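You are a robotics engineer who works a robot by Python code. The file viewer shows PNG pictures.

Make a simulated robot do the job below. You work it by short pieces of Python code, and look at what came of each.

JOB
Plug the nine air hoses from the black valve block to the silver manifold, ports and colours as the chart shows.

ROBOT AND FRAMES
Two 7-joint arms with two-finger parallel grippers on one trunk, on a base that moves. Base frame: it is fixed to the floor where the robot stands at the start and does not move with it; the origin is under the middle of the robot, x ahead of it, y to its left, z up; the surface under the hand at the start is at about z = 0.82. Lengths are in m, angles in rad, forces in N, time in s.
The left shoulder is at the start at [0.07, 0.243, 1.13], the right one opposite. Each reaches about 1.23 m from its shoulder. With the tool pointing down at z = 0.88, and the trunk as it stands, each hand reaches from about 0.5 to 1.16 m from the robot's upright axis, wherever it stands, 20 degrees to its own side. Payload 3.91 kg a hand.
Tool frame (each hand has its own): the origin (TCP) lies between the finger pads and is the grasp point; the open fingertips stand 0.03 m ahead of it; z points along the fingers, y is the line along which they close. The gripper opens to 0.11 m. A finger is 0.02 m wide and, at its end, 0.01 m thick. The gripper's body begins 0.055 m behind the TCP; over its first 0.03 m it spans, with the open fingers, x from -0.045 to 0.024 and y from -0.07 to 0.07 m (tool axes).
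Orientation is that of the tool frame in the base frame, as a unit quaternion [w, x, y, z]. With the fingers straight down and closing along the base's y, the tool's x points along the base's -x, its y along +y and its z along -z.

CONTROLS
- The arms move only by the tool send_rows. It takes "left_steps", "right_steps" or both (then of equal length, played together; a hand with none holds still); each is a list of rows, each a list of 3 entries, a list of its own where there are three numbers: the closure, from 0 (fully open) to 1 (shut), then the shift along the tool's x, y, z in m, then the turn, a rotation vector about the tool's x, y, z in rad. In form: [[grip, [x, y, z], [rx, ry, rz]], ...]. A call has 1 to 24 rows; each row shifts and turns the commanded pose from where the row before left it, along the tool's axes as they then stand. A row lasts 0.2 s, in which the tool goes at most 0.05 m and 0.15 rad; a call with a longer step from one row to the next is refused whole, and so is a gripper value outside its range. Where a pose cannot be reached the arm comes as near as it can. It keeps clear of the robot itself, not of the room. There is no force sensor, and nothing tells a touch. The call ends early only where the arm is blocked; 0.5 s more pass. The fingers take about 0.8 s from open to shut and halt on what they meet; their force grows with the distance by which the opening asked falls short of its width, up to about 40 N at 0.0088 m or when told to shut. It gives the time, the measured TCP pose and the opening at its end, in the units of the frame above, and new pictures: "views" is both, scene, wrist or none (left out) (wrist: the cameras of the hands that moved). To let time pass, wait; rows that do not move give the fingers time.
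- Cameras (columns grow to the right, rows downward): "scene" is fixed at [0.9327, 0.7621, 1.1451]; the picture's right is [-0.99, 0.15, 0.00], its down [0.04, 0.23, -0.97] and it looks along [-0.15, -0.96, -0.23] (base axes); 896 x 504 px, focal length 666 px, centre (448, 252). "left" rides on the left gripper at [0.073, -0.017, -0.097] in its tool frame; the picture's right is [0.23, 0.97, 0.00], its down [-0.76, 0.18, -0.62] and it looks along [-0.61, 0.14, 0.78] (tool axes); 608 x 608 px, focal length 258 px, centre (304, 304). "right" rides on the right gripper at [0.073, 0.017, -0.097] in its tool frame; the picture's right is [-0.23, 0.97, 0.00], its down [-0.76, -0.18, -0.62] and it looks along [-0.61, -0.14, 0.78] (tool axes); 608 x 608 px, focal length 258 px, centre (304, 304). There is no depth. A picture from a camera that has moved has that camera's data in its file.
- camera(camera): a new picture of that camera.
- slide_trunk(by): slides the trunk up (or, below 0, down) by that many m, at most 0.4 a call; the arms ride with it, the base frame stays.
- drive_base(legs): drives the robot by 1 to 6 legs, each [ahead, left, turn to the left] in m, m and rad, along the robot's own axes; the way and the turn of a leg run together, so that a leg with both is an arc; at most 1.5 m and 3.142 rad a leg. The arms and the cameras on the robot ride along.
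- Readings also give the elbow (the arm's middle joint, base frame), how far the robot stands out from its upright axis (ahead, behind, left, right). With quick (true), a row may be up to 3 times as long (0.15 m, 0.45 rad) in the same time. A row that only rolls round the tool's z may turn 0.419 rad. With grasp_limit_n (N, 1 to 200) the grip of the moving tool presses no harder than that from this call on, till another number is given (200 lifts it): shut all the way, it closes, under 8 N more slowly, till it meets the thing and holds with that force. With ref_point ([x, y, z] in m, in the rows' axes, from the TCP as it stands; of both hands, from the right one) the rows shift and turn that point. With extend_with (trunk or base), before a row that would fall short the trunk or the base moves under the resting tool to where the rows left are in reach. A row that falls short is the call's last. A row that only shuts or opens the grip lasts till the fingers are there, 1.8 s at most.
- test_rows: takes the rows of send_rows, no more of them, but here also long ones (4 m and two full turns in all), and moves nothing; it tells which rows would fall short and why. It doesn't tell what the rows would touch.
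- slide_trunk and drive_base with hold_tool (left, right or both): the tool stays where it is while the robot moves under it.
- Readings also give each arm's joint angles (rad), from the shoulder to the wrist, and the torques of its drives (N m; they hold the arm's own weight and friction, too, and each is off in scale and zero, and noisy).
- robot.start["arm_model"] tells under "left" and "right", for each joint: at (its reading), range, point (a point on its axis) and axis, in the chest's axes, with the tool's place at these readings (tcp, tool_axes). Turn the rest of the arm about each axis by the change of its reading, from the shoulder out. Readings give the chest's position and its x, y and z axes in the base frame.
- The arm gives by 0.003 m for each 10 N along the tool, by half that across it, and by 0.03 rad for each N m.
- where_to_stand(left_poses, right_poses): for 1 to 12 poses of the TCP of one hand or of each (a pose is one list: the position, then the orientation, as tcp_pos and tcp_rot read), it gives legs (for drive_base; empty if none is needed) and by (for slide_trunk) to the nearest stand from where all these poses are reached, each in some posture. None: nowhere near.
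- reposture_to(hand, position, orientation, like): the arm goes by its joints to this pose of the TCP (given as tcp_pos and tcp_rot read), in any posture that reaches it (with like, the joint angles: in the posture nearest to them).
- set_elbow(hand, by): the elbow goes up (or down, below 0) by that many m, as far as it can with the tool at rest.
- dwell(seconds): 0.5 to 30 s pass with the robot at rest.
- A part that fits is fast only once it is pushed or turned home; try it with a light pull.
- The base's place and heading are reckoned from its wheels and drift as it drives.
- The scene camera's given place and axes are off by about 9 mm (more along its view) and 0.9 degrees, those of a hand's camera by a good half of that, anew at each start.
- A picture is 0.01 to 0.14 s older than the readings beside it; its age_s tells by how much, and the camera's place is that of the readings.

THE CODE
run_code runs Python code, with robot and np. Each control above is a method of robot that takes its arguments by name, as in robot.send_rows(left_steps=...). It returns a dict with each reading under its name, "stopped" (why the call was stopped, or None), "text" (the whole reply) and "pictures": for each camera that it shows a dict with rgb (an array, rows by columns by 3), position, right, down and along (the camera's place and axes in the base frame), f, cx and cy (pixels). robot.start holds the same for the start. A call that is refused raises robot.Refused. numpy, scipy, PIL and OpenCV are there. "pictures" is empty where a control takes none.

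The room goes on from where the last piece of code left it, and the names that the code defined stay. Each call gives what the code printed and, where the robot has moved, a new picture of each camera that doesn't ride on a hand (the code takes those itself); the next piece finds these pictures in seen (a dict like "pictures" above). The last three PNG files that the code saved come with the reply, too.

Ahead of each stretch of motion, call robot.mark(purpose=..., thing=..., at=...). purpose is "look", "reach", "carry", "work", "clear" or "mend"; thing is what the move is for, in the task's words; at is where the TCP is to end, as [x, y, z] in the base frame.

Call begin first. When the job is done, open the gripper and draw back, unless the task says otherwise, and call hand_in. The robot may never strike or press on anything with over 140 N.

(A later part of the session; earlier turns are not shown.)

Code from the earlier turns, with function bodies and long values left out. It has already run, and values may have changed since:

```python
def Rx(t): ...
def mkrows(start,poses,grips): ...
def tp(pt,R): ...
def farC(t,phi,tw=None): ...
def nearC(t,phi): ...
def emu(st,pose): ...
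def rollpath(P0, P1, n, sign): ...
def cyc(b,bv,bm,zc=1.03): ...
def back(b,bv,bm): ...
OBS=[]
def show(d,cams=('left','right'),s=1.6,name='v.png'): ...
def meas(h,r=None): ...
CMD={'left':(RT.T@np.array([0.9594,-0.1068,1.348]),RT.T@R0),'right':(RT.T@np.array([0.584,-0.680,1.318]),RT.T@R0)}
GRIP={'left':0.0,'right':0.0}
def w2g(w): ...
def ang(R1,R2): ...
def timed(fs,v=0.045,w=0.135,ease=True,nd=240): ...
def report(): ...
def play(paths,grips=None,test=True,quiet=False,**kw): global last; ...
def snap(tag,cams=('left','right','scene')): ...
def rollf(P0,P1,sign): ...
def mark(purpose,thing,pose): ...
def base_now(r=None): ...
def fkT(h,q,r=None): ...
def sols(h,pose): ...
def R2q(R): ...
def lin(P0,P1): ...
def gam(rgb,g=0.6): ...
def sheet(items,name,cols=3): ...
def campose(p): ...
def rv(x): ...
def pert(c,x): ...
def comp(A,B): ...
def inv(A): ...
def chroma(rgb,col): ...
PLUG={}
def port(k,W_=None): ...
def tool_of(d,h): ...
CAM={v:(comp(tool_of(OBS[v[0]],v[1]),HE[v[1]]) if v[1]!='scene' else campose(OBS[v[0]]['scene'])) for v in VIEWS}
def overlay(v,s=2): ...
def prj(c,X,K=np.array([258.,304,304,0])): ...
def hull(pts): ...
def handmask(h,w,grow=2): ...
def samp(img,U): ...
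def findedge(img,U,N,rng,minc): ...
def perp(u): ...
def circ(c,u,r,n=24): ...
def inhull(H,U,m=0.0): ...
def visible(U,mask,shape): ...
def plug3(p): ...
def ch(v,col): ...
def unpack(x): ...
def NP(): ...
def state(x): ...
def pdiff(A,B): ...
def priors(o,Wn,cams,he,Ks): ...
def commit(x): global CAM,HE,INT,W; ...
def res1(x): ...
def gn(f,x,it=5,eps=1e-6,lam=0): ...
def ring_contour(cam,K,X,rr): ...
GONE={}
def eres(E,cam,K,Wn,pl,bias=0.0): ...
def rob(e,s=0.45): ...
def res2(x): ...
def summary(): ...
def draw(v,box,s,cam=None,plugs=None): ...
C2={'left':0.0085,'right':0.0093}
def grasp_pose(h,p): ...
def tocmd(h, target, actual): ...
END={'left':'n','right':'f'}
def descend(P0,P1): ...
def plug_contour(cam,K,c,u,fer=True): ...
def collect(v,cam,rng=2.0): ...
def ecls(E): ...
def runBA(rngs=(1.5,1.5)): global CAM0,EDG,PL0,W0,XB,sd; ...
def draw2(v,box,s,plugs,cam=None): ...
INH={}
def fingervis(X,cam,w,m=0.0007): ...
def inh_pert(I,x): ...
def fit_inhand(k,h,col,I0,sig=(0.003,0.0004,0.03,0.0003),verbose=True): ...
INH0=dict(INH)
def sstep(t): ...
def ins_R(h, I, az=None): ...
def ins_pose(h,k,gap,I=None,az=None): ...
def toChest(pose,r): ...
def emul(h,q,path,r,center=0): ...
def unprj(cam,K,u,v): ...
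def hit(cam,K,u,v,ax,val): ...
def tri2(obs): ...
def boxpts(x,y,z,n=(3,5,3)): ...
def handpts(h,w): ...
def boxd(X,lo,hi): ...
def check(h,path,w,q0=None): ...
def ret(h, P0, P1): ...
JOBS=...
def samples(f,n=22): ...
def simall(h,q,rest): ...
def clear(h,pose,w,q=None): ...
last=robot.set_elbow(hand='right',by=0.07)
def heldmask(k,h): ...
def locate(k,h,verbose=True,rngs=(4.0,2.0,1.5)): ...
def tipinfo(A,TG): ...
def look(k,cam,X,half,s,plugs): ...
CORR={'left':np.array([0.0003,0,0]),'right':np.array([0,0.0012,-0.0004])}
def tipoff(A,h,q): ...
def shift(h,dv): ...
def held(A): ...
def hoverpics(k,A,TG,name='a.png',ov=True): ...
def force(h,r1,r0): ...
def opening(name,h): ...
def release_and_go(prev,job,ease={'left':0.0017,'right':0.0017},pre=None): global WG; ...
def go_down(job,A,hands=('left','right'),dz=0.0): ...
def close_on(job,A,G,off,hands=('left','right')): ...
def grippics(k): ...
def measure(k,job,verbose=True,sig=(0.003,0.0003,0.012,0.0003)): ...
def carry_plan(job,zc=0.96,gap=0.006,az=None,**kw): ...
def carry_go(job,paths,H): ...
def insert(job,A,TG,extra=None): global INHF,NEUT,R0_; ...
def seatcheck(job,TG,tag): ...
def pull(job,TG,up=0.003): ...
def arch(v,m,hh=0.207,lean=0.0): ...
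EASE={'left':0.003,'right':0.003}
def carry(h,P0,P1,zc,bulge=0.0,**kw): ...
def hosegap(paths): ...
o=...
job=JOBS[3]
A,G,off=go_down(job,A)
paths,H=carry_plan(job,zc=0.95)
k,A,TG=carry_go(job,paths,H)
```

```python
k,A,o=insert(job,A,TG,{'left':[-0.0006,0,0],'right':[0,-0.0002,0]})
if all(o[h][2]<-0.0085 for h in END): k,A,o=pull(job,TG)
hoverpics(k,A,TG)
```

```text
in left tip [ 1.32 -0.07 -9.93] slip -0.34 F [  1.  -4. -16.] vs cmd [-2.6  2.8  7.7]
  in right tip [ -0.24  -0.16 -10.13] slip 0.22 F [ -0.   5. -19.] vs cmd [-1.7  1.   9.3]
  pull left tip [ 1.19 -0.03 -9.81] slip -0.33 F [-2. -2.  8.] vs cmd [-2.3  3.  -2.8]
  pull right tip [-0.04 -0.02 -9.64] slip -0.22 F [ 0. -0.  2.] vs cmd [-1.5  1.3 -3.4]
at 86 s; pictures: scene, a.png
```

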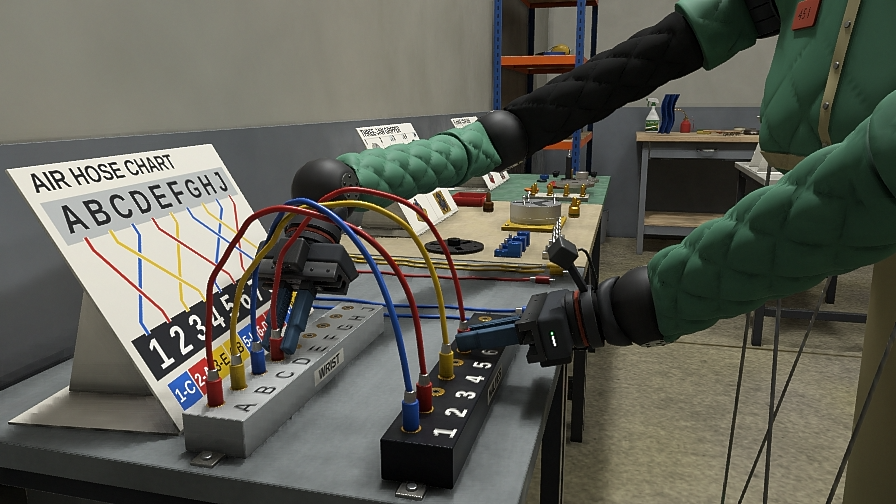

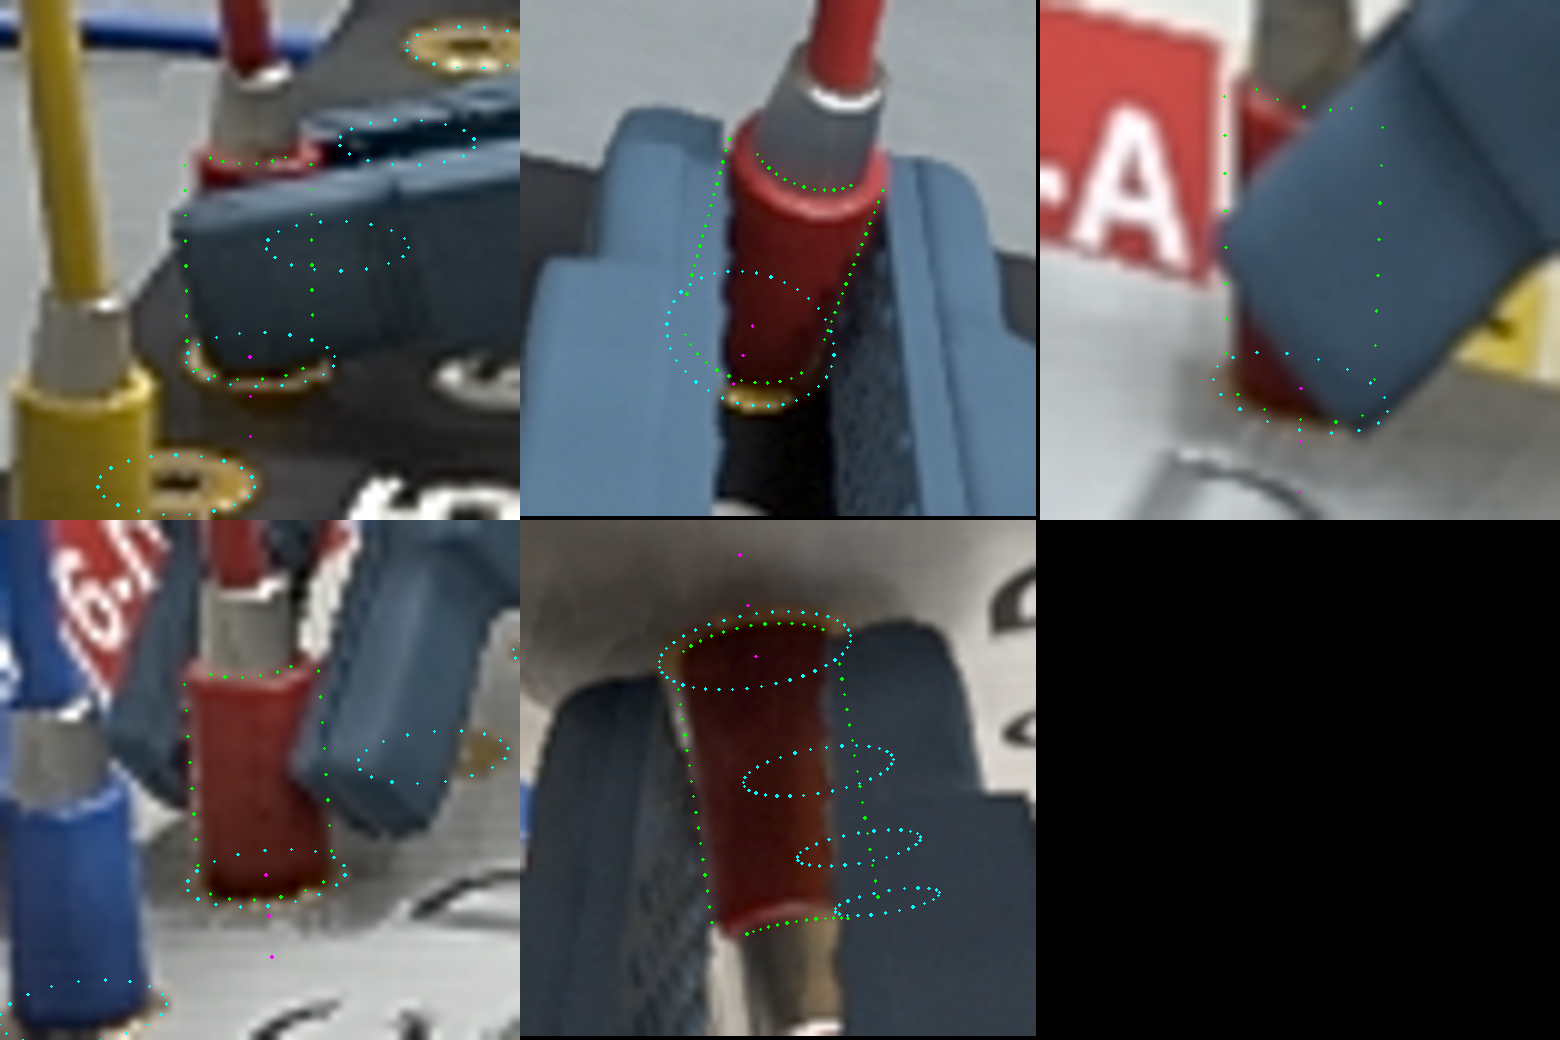

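```python
k=release_and_go(JOBS[3],JOBS[4],EASE);job=JOBS[4]
A={h:locate(k,h) for h in END}
A,G,off=go_down(job,A)
k,A=close_on(job,A,G,off);grippics(k)
```

```text
left {'table': 34, 'blocks': 64, 'chart': 282, 'wall': 443, 'others': 79, 'arch': 90, 'jm': (4, 0.16), 'q2max': 0.95, 'dq': 0.16} [ 1.2  -0.09 -1.73  1.66  1.44 -1.55 -1.78]
right {'table': 76, 'blocks': 42, 'chart': 56, 'wall': 112, 'others': 76, 'arch': 31, 'jm': (4, 0.57), 'q2max': 1.28, 'dq': 0.16} [ 1.03  1.07 -1.44  1.71  0.36 -1.01 -1.64]
opened 0.0235 0.024
t 93.2 rows 22
  left gp [ 0.6677 -0.1691  0.874 ] err mm [-0.3  1.5  2.8] mrad [3. 1. 4.] w 0.0235 q [ 1.19 -0.06 -1.7   1.71  1.43 -1.58 -1.76] elb [0.59 0.31 1.12]
  right gp [ 1.1262 -0.1711  0.8753] err mm [-0.8  0.6 -1.3] mrad [-2.  2.  4.] w 0.024 q [ 1.04  1.07 -1.45  1.74  0.36 -1.05 -1.64] elb [ 0.72 -0.58  1.18]
  left n 114 res 0.25 vs read [ 0.8 -1.  -0.2 -0.9 -0.2 -0.5] bias -0.04 sd [0.17 0.12 0.12] vs cmd [0.2 1.2 2.9 2.5 2.6 4.4]
  right n 92 res 0.24 vs read [ 0.1  0.5  0.7 -4.6 -0.3 -1.1] bias 0.13 sd [0.13 0.09 0.2 ] vs cmd [-1.2  1.6 -0.  -6.9  1.9  0.8]
  left n 102 res 0.21 vs read [ 1.4 -0.9  1.  -0.5 -0.1 -0.2] bias -0.11 sd [0.14 0.06 0.08] vs cmd [-0.9  0.8  2.8  5.9  6.4  0.6]
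  right n 128 res 0.21 vs read [ 0.2  0.5  0.7 -1.2  0.2 -2.4] bias 0.28 sd [0.08 0.06 0.13] vs cmd [-0.8  0.8  0.2 -2.9  2.7  0.3]
left off [-1.2 -0.3 -0.2  3.4  3.8 -3.8]
right off [ 0.4 -0.8 -0.2  4.   0.8 -0.5]
widths [0.0133, 0.0138]
  left n 70 res 0.17 vs read [ 1.2 -0.7  0.7 -0.7 -0.  -0.3] bias -0.13 sd [0.16 0.08 0.08] vs cmd [-1.2  1.2  3.1 -3.   4.6  2.5]
  right n 83 res 0.18 vs read [ 0.1  0.3  0.6  0.4 -0.2  0.1] bias 0.29 sd [0.09 0.08 0.14] vs cmd [-0.8 -0.4 -0.  -0.2  2.8  1. ]
left [-0.0016  0.0003  0.027 ] [-0.9654  0.0019  0.2606]
 inhand left ds,dn mm 0.37 -0.03 pitch -1 mrad dy 0.01 bias -0.10 n [9 6 0 7] res [-0.08, 0.07, -0.17] 0.48
right [-0.0025 -0.0011  0.0287] [0.6699 0.0002 0.7425]
 inhand right ds,dn mm -0.86 -0.01 pitch -1 mrad dy -0.04 bias 0.04 n [ 1 13  0 10] res [0.0, 0.07, -0.01] 0.37
at 96 s; pictures: scene, a.png
```

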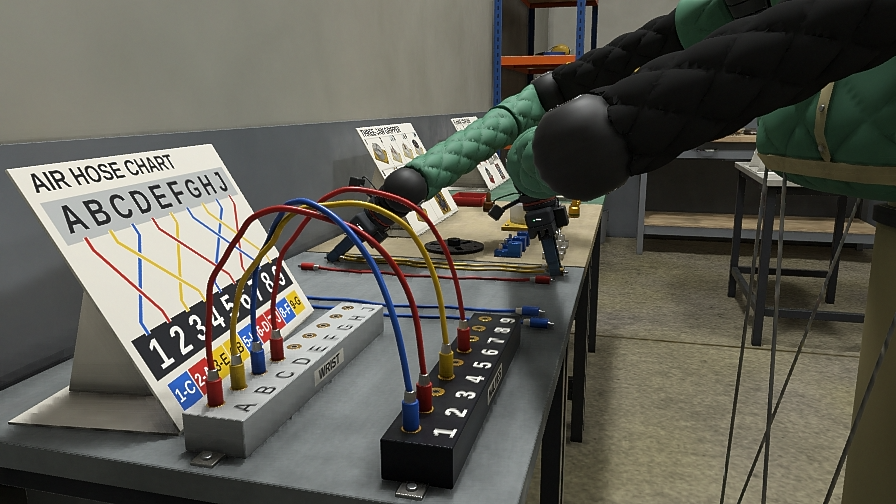

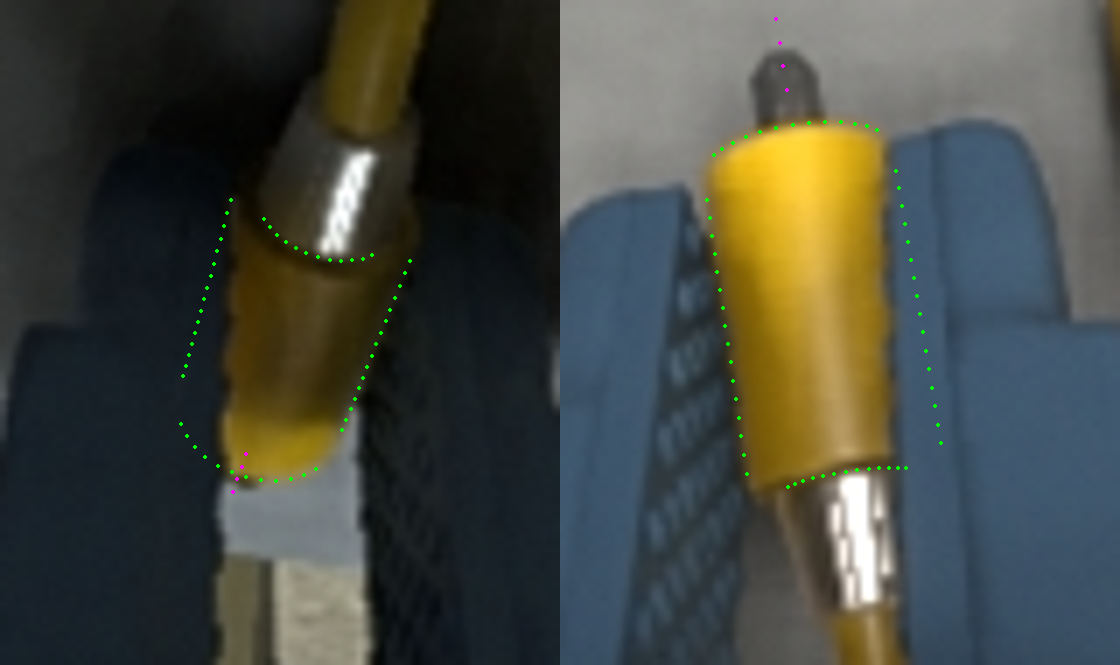

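```python
paths,H=carry_plan(job,zc=0.975,tr=0.55,tb0=0.24,tb1=0.82,td=0.76,bulge=0.04)
g=hosegap(paths);print(g[-10:])
assert min(g[:-2])>22
k,A,TG=carry_go(job,paths,H)
```

```text
left {'table': 45, 'blocks': 45, 'chart': 250, 'wall': 448, 'others': 66, 'arch': 69, 'jm': (3, 0.06), 'q2max': 1.06, 'dq': 0.15} [ 1.59  0.94 -2.45  1.99 -0.82 -0.85 -0.75]
right {'table': 47, 'blocks': 46, 'chart': 65, 'wall': 100, 'others': 81, 'arch': 46, 'jm': (4, 0.68), 'q2max': 1.18, 'dq': 0.21} [ 1.12  0.39 -1.41  1.39  1.34 -0.76 -0.25]
[188, 144, 101, 63, 46, 55, 49, 37, 23, 13]
t 103.4 rows 26
  left gp [0.7187 0.4786 0.8906] err mm [-1.8  0.5  2.3] mrad [ 2.  3. -2.] w 0.0133 q [ 1.33  1.07 -2.09  2.01 -0.78 -0.72 -0.98] elb [0.17 0.71 1.24]
  right gp [0.923  0.3935 0.8902] err mm [2.  0.8 0.3] mrad [-0. -2.  6.] w 0.0138 q [ 1.13  0.4  -1.42  1.41  1.34 -0.75 -0.25] elb [ 0.8  -0.24  1.12]
  left n 165 res 0.25 vs read [-1.4  0.6 -0.   1.1  0.6  0.8] bias -0.08 sd [0.14 0.15 0.17] vs cmd [-3.   1.1  2.3  3.1  3.7 -1. ]
  right n 133 res 0.21 vs read [-0.3 -0.4 -0.1 -0.6  0.5  0.5] bias -0.09 sd [0.04 0.07 0.08] vs cmd [ 0.7  0.5  0.4 -1.1 -1.2  5.8]
 inhand left ds,dn mm -0.57 -0.05 pitch -4 mrad dy 0.12 bias -0.10 n [ 2  2  0 12] res [-0.08, -0.25, -0.0] 0.16
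 inhand right ds,dn mm -1.31 -0.02 pitch -2 mrad dy -0.04 bias 0.05 n [ 1 10  0 10] res [-0.13, 0.1, 0.04] 0.30
  TIP left [-0.5  -0.21  6.38] axis [-8.  3.]
  TIP right [ 1.48 -0.11  7.23] axis [1. 1.]
at 103 s; pictures: scene, a.png
```

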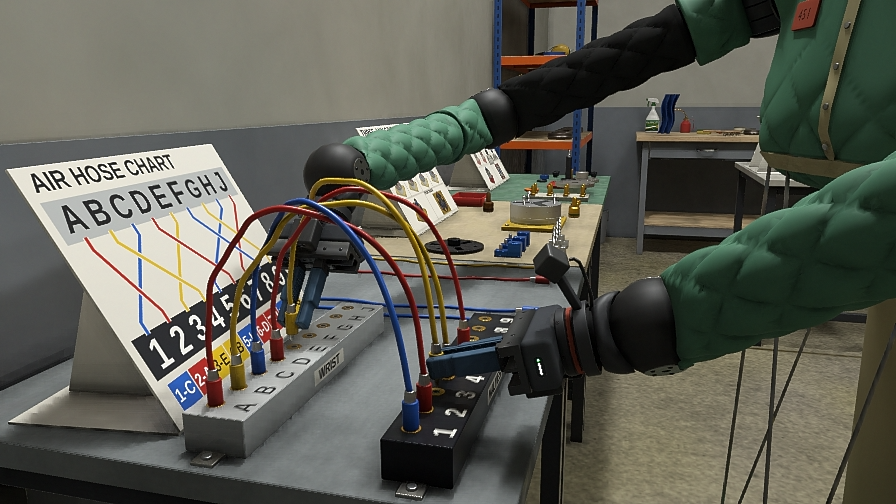

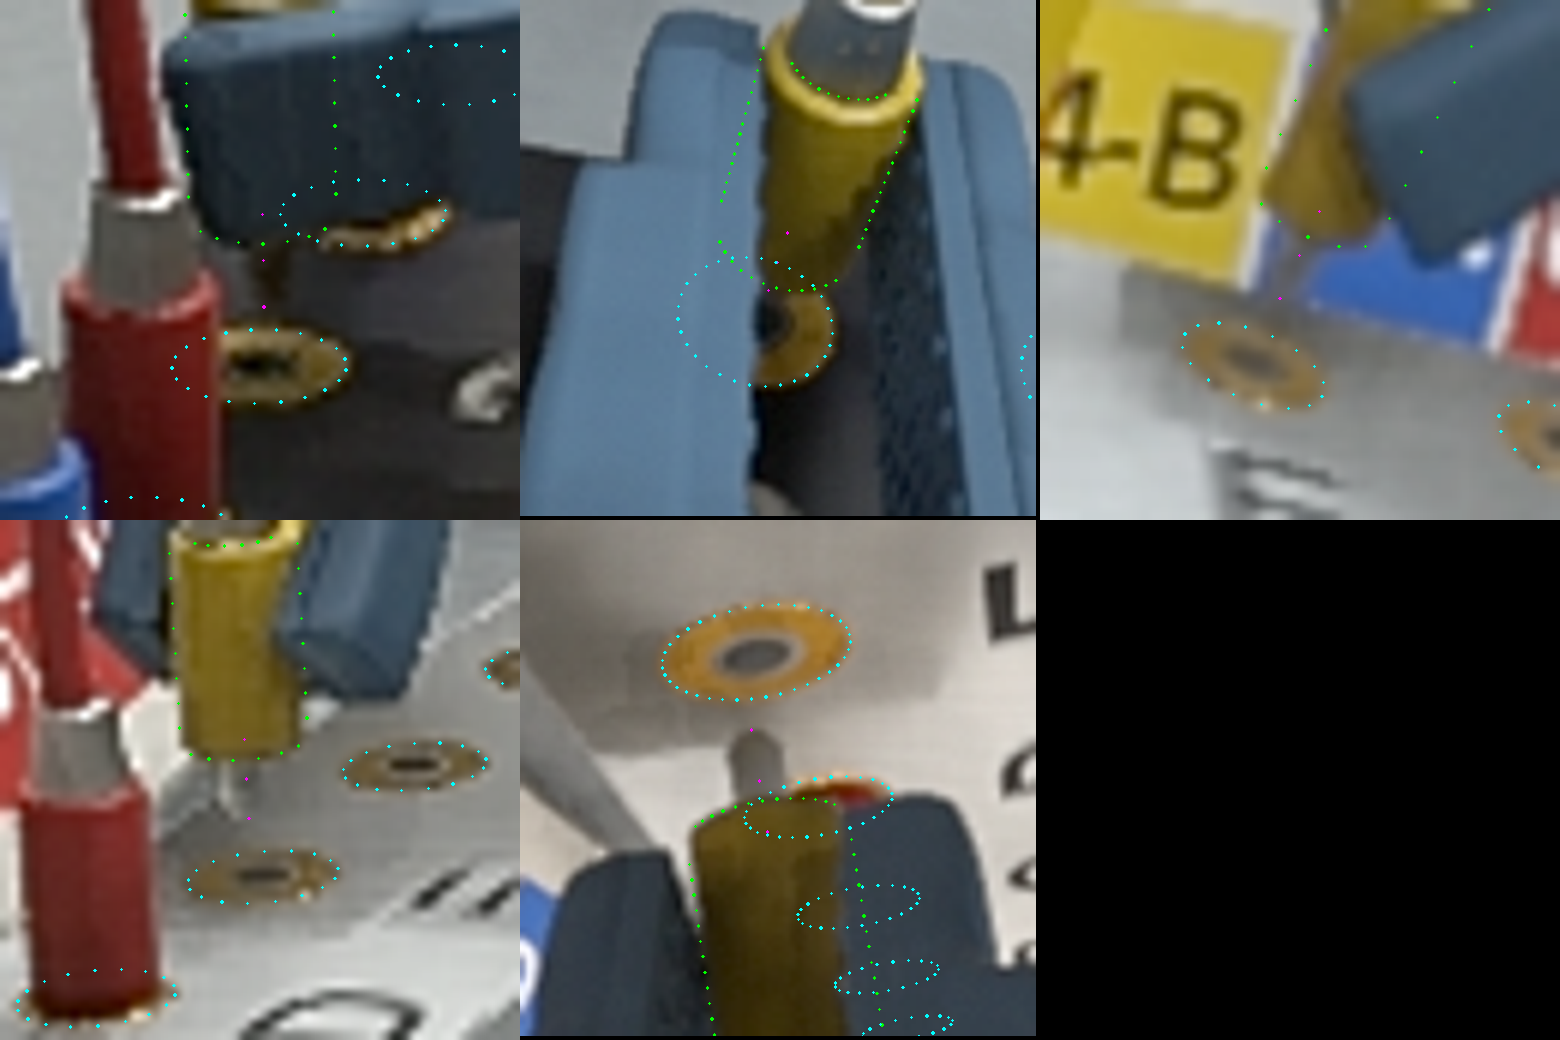

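```python
k,A,o=insert(job,A,TG,{'left':[-0.0004,0,0]})
if all(o[h][2]<-0.0085 for h in END): k,A,o=pull(job,TG)
hoverpics(k,A,TG)
```

```text
in left tip [ 0.44  0.1  -9.24] slip -0.20 F [  5.  -1. -19.] vs cmd [-3.4  1.1  9.7]
  in right tip [ -0.32  -0.21 -10.44] slip 0.49 F [ -2.   3. -21.] vs cmd [0.4 0.  9.6]
  pull left tip [ 0.24  0.16 -8.98] slip -0.18 F [1. 2. 6.] vs cmd [-2.9  1.5 -0.5]
  pull right tip [ 0.04  0.04 -9.82] slip -0.05 F [-2. -6.  8.] vs cmd [ 0.8  0.5 -2.9]
at 106 s; pictures: scene, a.png
```

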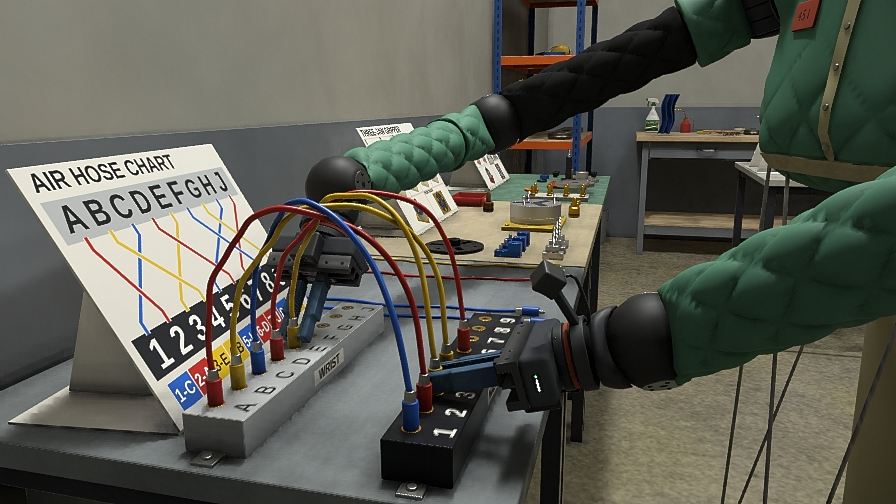

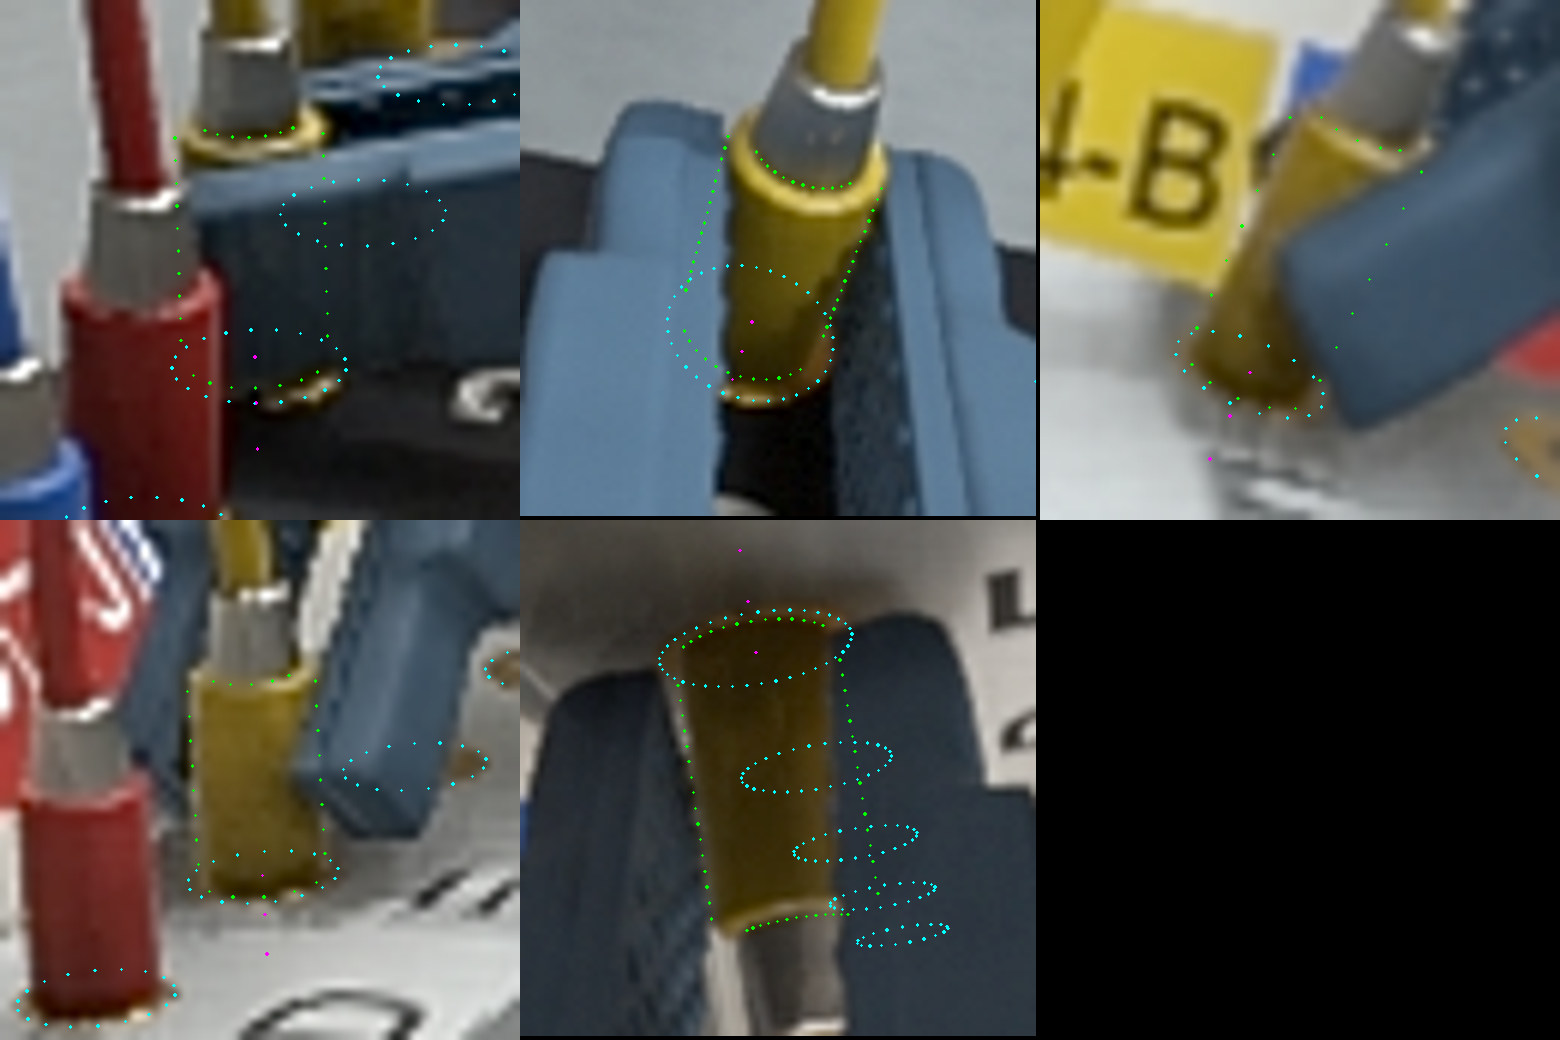

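```python
C2['right']=0.0088
k=release_and_go(JOBS[4],JOBS[5],EASE);job=JOBS[5]
A={h:locate(k,h) for h in END}
print({h:{q:round(v*1e3) for q,v in clear(h,grasp_pose(h,PLUG['b2'+END[h]]),0.026).items()} for h in END})
sheet([draw((k,h),(0,60,608,460),1.5) for h in END],'a.png',2)
```

```text
left {'table': 33, 'blocks': 63, 'chart': 244, 'wall': 430, 'others': 325, 'arch': 90, 'jm': (4, 0.2), 'q2max': 1.14, 'dq': 0.21} [ 1.56  0.25 -2.05  1.85  1.68 -1.21 -2.  ]
right {'table': 76, 'blocks': 41, 'chart': 18, 'wall': 97, 'others': 159, 'arch': 41, 'jm': (4, 0.7), 'q2max': 0.87, 'dq': 0.12} [ 1.35  0.63 -1.82  1.46  0.49 -1.1  -1.43]
opened 0.0264 0.0254
t 112.2 rows 19
  left gp [0.6799 0.0907 0.8739] err mm [-1.8  2.2  2.7] mrad [-1.  4. -1.] w 0.0264 q [ 1.55  0.28 -2.03  1.89  1.65 -1.23 -1.99] elb [0.54 0.5  1.3 ]
  right gp [1.1399 0.0949 0.8781] err mm [-1.2  0.5  1.5] mrad [3. 2. 5.] w 0.0254 q [ 1.37  0.62 -1.85  1.5   0.49 -1.12 -1.41] elb [ 0.83 -0.35  1.23]
  left n 88 res 0.20 vs read [ 1.  -0.   0.7  0.8  0.   0.6] bias 0.00 sd [0.19 0.09 0.15] vs cmd [-1.   2.1  3.9  0.9  2.8  0.8]
  right n 32 res 0.15 vs read [ 0.2  0.3  0.5  0.1 -0.1 -0.7] bias 0.01 sd [0.19 0.18 0.28] vs cmd [-1.4  1.3  2.1  2.1  1.7  3. ]
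{'left': {'table': 80, 'blocks': 79, 'chart': 225, 'wall': 431, 'others': 323, 'arch': 208}, 'right': {'table': 32, 'blocks': 115, 'chart': 15, 'wall': 99, 'others': 333, 'arch': 265}}
at 112 s; pictures: scene, a.png
```

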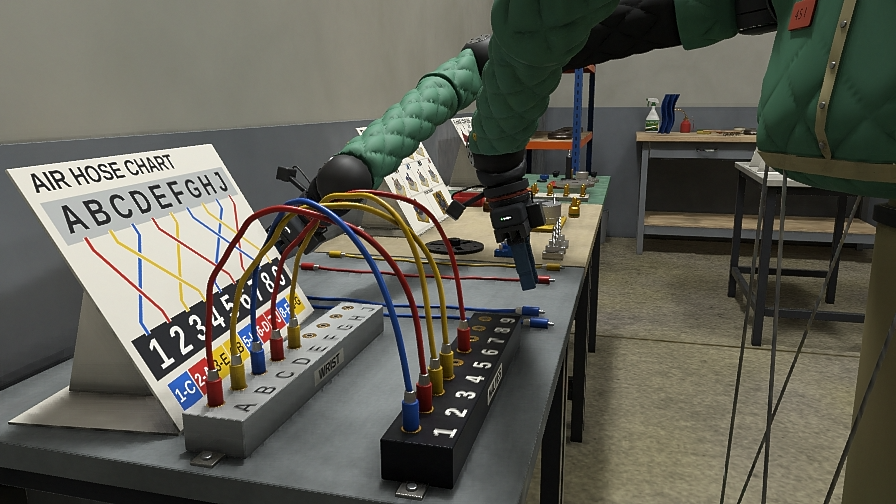

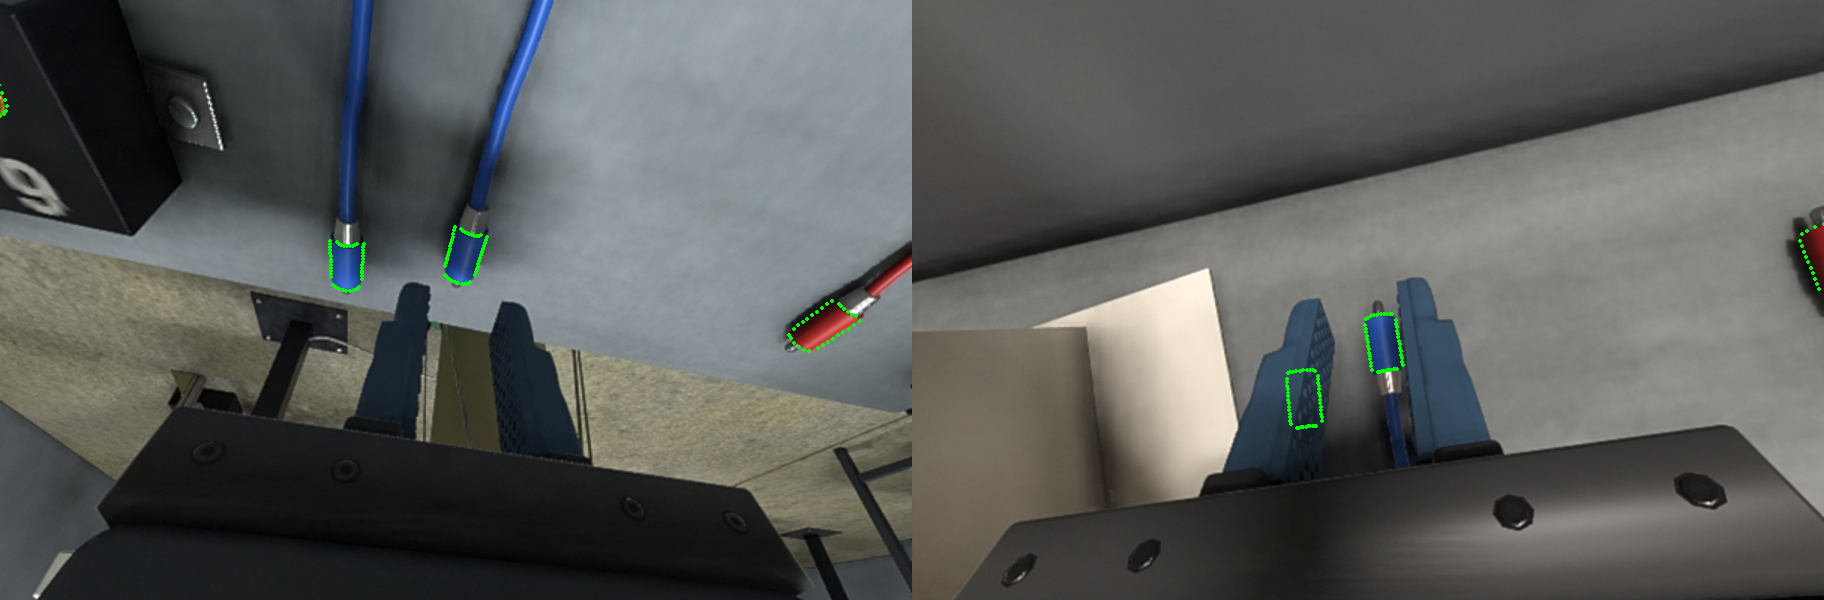

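```python
def close_on(job,A,G,off,hands=('left','right')):
    name=job[0]
    if max(np.abs(off[h][:3]).max() for h in hands)>0.0035: raise RuntimeError('off too large')
    tg={h:(tocmd(h,(G[h][0],A[h][1]),A[h]) if np.abs(off[h][:3]).max()>0.0008 else CMD[h]) for h in hands}
    Ap={h:(A[h][0]+tg[h][0]-CMD[h][0],A[h][1]) for h in hands}
    if any(tg[h] is not CMD[h] for h in hands): play({h:[tg[h],tg[h]] for h in hands},{h:[GRIP[h],1.0] for h in hands},quiet=True)
    else: play({h:[CMD[h]] for h in hands},{h:1.0 for h in hands},quiet=True)
    snap('grip '+name);k=len(OBS)-1;print('widths',[last[h+'_width'] for h in hands])
    for h in hands: GONE[name+END[h]]=k
    A={h:locate(k,h) for h in hands}
    for h in hands:
        wt=0.5 if len(collect((k,h),CAM[k,h]))>60 else 0.25
        print('  grip vs at',np.round((A[h][0]-Ap[h][0])*1e3,1),wt)
        A[h]=(A[h][0]*wt+Ap[h][0]*(1-wt),A[h][1])
        c,u=plug3(PLUG[name+END[h]]);ct=A[h][1].T@(c-A[h][0]);ut=A[h][1].T@u;print(h,ct,ut)
        ct[1]=0;ut[1]=0;INH0[h]=(ct,ut/np.linalg.norm(ut));INH[h]=fit_inhand(k,h,name[0],INH0[h],sig=(0.003,0.0003,0.01,0.0003))
    return k,A
A,G,off=go_down(job,A)
k,A=close_on(job,A,G,off);grippics(k)
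paths,H=carry_plan(job,zc=0.95,tr=0.75,tb0=0.42,tb1=0.95,tz=0.55,td=0.72)
print(hosegap(paths)[-8:]);print([round(clear('right',P_,0.014)['chart']*1e3) for P_ in paths['right']])
```

```text
left n 87 res 0.13 vs read [ 1.6  1.1  1.2  0.3 -0.2  0.9] bias 0.09 sd [0.15 0.06 0.11] vs cmd [-0.8  3.   4.3  1.7  6.3  2.2]
  right n 45 res 0.14 vs read [ 1.   0.7  0.8  0.  -0.2  0.2] bias 0.12 sd [0.3  0.13 0.77] vs cmd [-0.1 -0.   1.2  4.7  0.2  5.7]
left off [0.3 0.9 0.4 0.8 3.5 1.5]
right off [ 1.3 -1.3 -1.4  2.6 -1.5  2.7]
widths [0.0134, 0.013]
  left n 54 res 0.11 vs read [1.  0.4 0.8 0.  0.  0.5] bias 0.06 sd [0.22 0.13 0.17] vs cmd [-0.1  2.3  4.1  0.8  7.4  2.1]
  right n 28 res 0.13 vs read [-0.4  0.9  0.4  0.1 -0.1  0.2] bias 0.00 sd [0.25 0.41 0.78] vs cmd [-0.5 -0.3  0.8  0.1 -0.4  1.7]
  grip vs at [ 0.7 -0.7 -0.3] 0.25
left [-0.0021 -0.0002  0.0268] [-0.9647 -0.0013  0.2633]
 inhand left ds,dn mm 1.20 -0.00 pitch 4 mrad dy 0.09 bias 0.06 n [2 6 0 1] res [-0.26, 0.1, 0.76] 0.28
  grip vs at [-0.4 -0.2 -0.4] 0.25
right [-0.0022 -0.0001  0.0293] [ 0.6676 -0.0013  0.7445]
 inhand right ds,dn mm -0.08 0.09 pitch 5 mrad dy 0.32 bias -0.23 n [16 13  0  9] res [0.09, -0.23, -0.22] 0.26
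left {'table': 46, 'blocks': 46, 'chart': 234, 'wall': 434, 'others': 320, 'arch': 73, 'jm': (4, 0.21), 'q2max': 0.69, 'dq': 0.15} [ 1.44  0.69 -2.33  2.14 -0.57 -1.19 -1.02]
right {'table': 46, 'blocks': 47, 'chart': 19, 'wall': 87, 'others': 168, 'arch': 68, 'jm': (3, 0.73), 'q2max': 0.83, 'dq': 0.23} [ 1.18  0.47 -1.52  1.47  1.39 -0.68 -0.23]
[235, 214, 190, 161, 128, 84, 47, 40]
[19, 23, 28, 36, 46, 55, 64, 61, 60, 60, 56, 51, 46, 56, 74, 98, 108, 96, 78, 70]
at 115 s; pictures: scene, a.png
```

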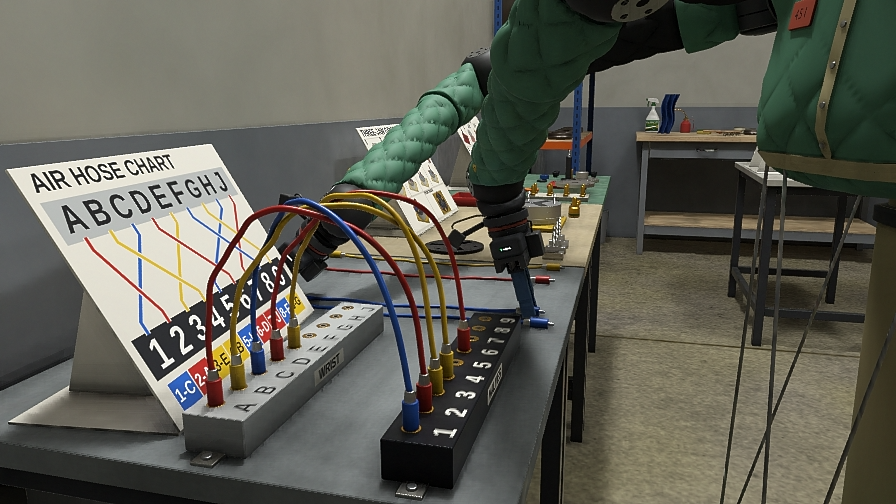

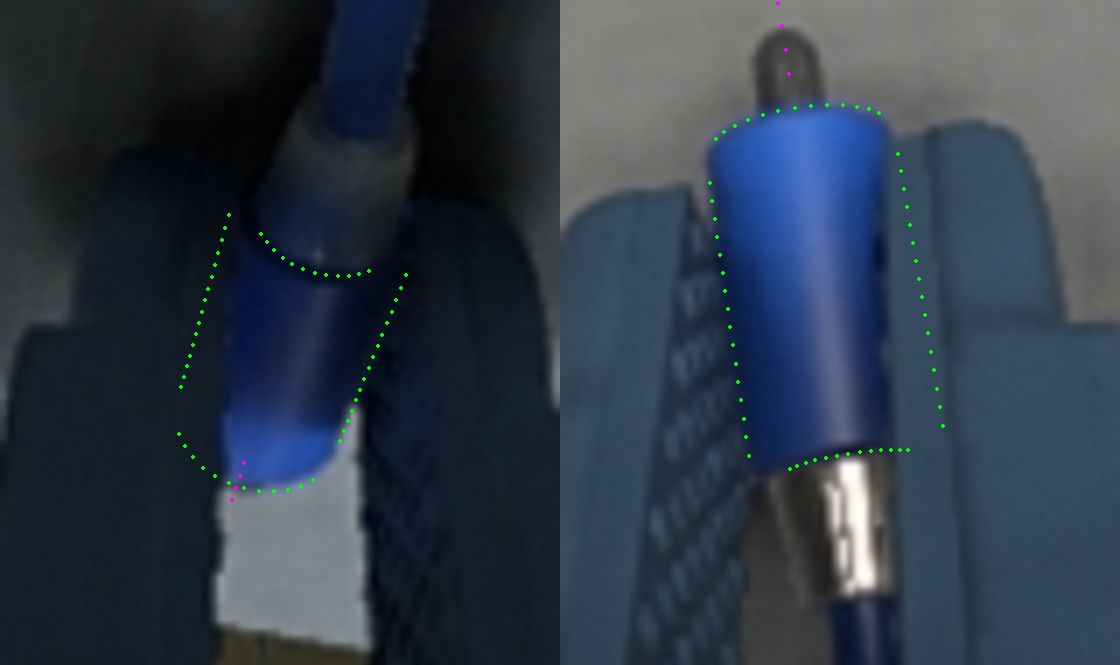

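```python
k,A,TG=carry_go(job,paths,H)
```

```text
t 120.1 rows 20
  left gp [0.7177 0.2786 0.8914] err mm [-2.2  0.3  2.8] mrad [1. 6. 1.] w 0.0134 q [ 1.33  0.77 -2.18  2.17 -0.57 -1.13 -1.14] elb [0.32 0.66 1.21]
  right gp [0.9224 0.3534 0.8912] err mm [1.5 1.  0.8] mrad [-2.  0.  1.] w 0.0134 q [ 1.19  0.48 -1.52  1.49  1.39 -0.69 -0.22] elb [ 0.81 -0.28  1.15]
  left n 133 res 0.30 vs read [-1.   0.8 -0.6  0.3  0.4 -0.2] bias -0.12 sd [0.11 0.09 0.2 ] vs cmd [-3.2  2.1  2.7  1.8  6.  -1.1]
  right n 111 res 0.24 vs read [-0.1 -0.7 -0.9  0.7  1.2  0.6] bias -0.00 sd [0.09 0.07 0.09] vs cmd [ 0.8 -0.1 -0.6 -0.7  2.5  3.2]
 inhand left ds,dn mm -0.25 -0.10 pitch -16 mrad dy 0.13 bias -0.23 n [ 2  6  0 12] res [0.69, -0.39, -0.12] 0.36
 inhand right ds,dn mm -0.08 0.12 pitch 9 mrad dy 0.27 bias -0.29 n [ 6 13  0 10] res [0.3, -0.44, -0.2] 0.39
  TIP left [-1.09  0.72  6.36] axis [-22.   2.]
  TIP right [ 1.18 -1.03  4.93] axis [ -2. -10.]
at 120 s; pictures: scene, a.png
```

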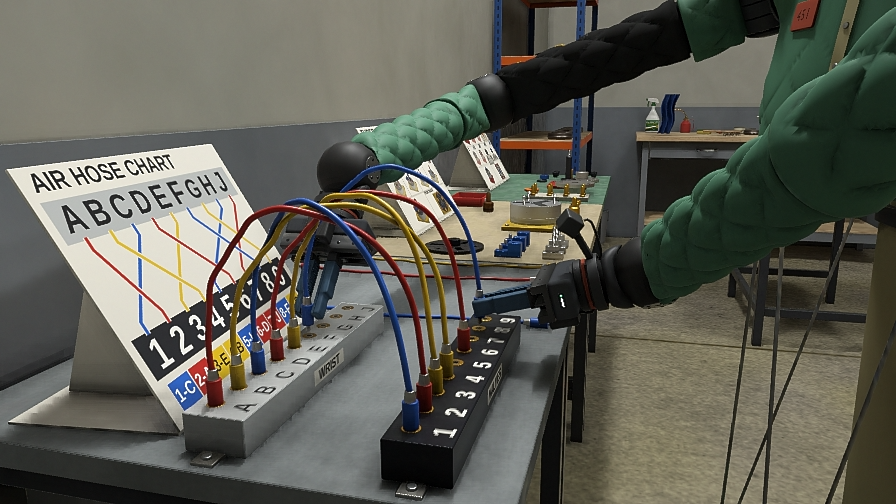

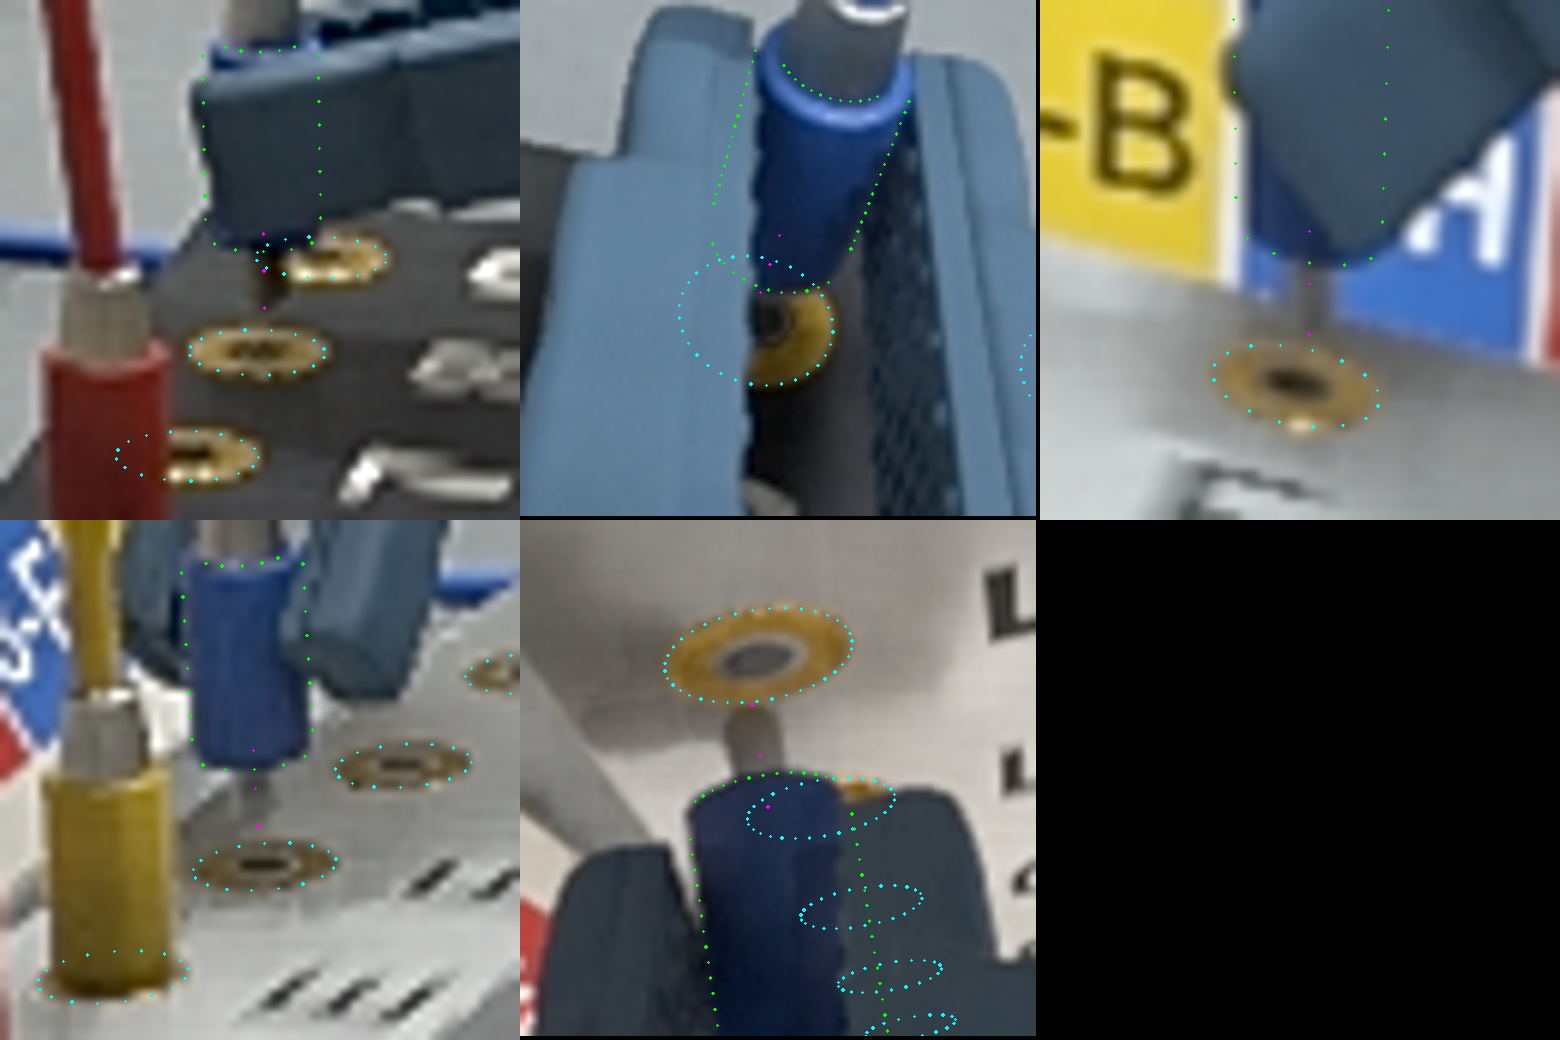

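```python
k,A,o=insert(job,A,TG,{'left':[-0.0003,0,0],'right':[0,-0.0003,0]})
if all(o[h][2]<-0.0085 for h in END): k,A,o=pull(job,TG)
hoverpics(k,A,TG)
```

```text
in left tip [ 0.1   0.09 -9.79] slip -0.02 F [  1.  -2. -17.] vs cmd [-3.7  2.2  9.6]
  in right tip [-0.3   0.29 -9.82] slip -0.05 F [  2.   5. -23.] vs cmd [ 0.4 -0.5  8.7]
  pull left tip [-0.14 -0.01 -9.18] slip 0.09 F [ 0. -0. 10.] vs cmd [-3.1  2.3 -0.1]
  pull right tip [-0.25  0.02 -9.78] slip -0.03 F [ 1. -0.  6.] vs cmd [ 0.8  0.1 -3.9]
at 122 s; pictures: scene, a.png
```

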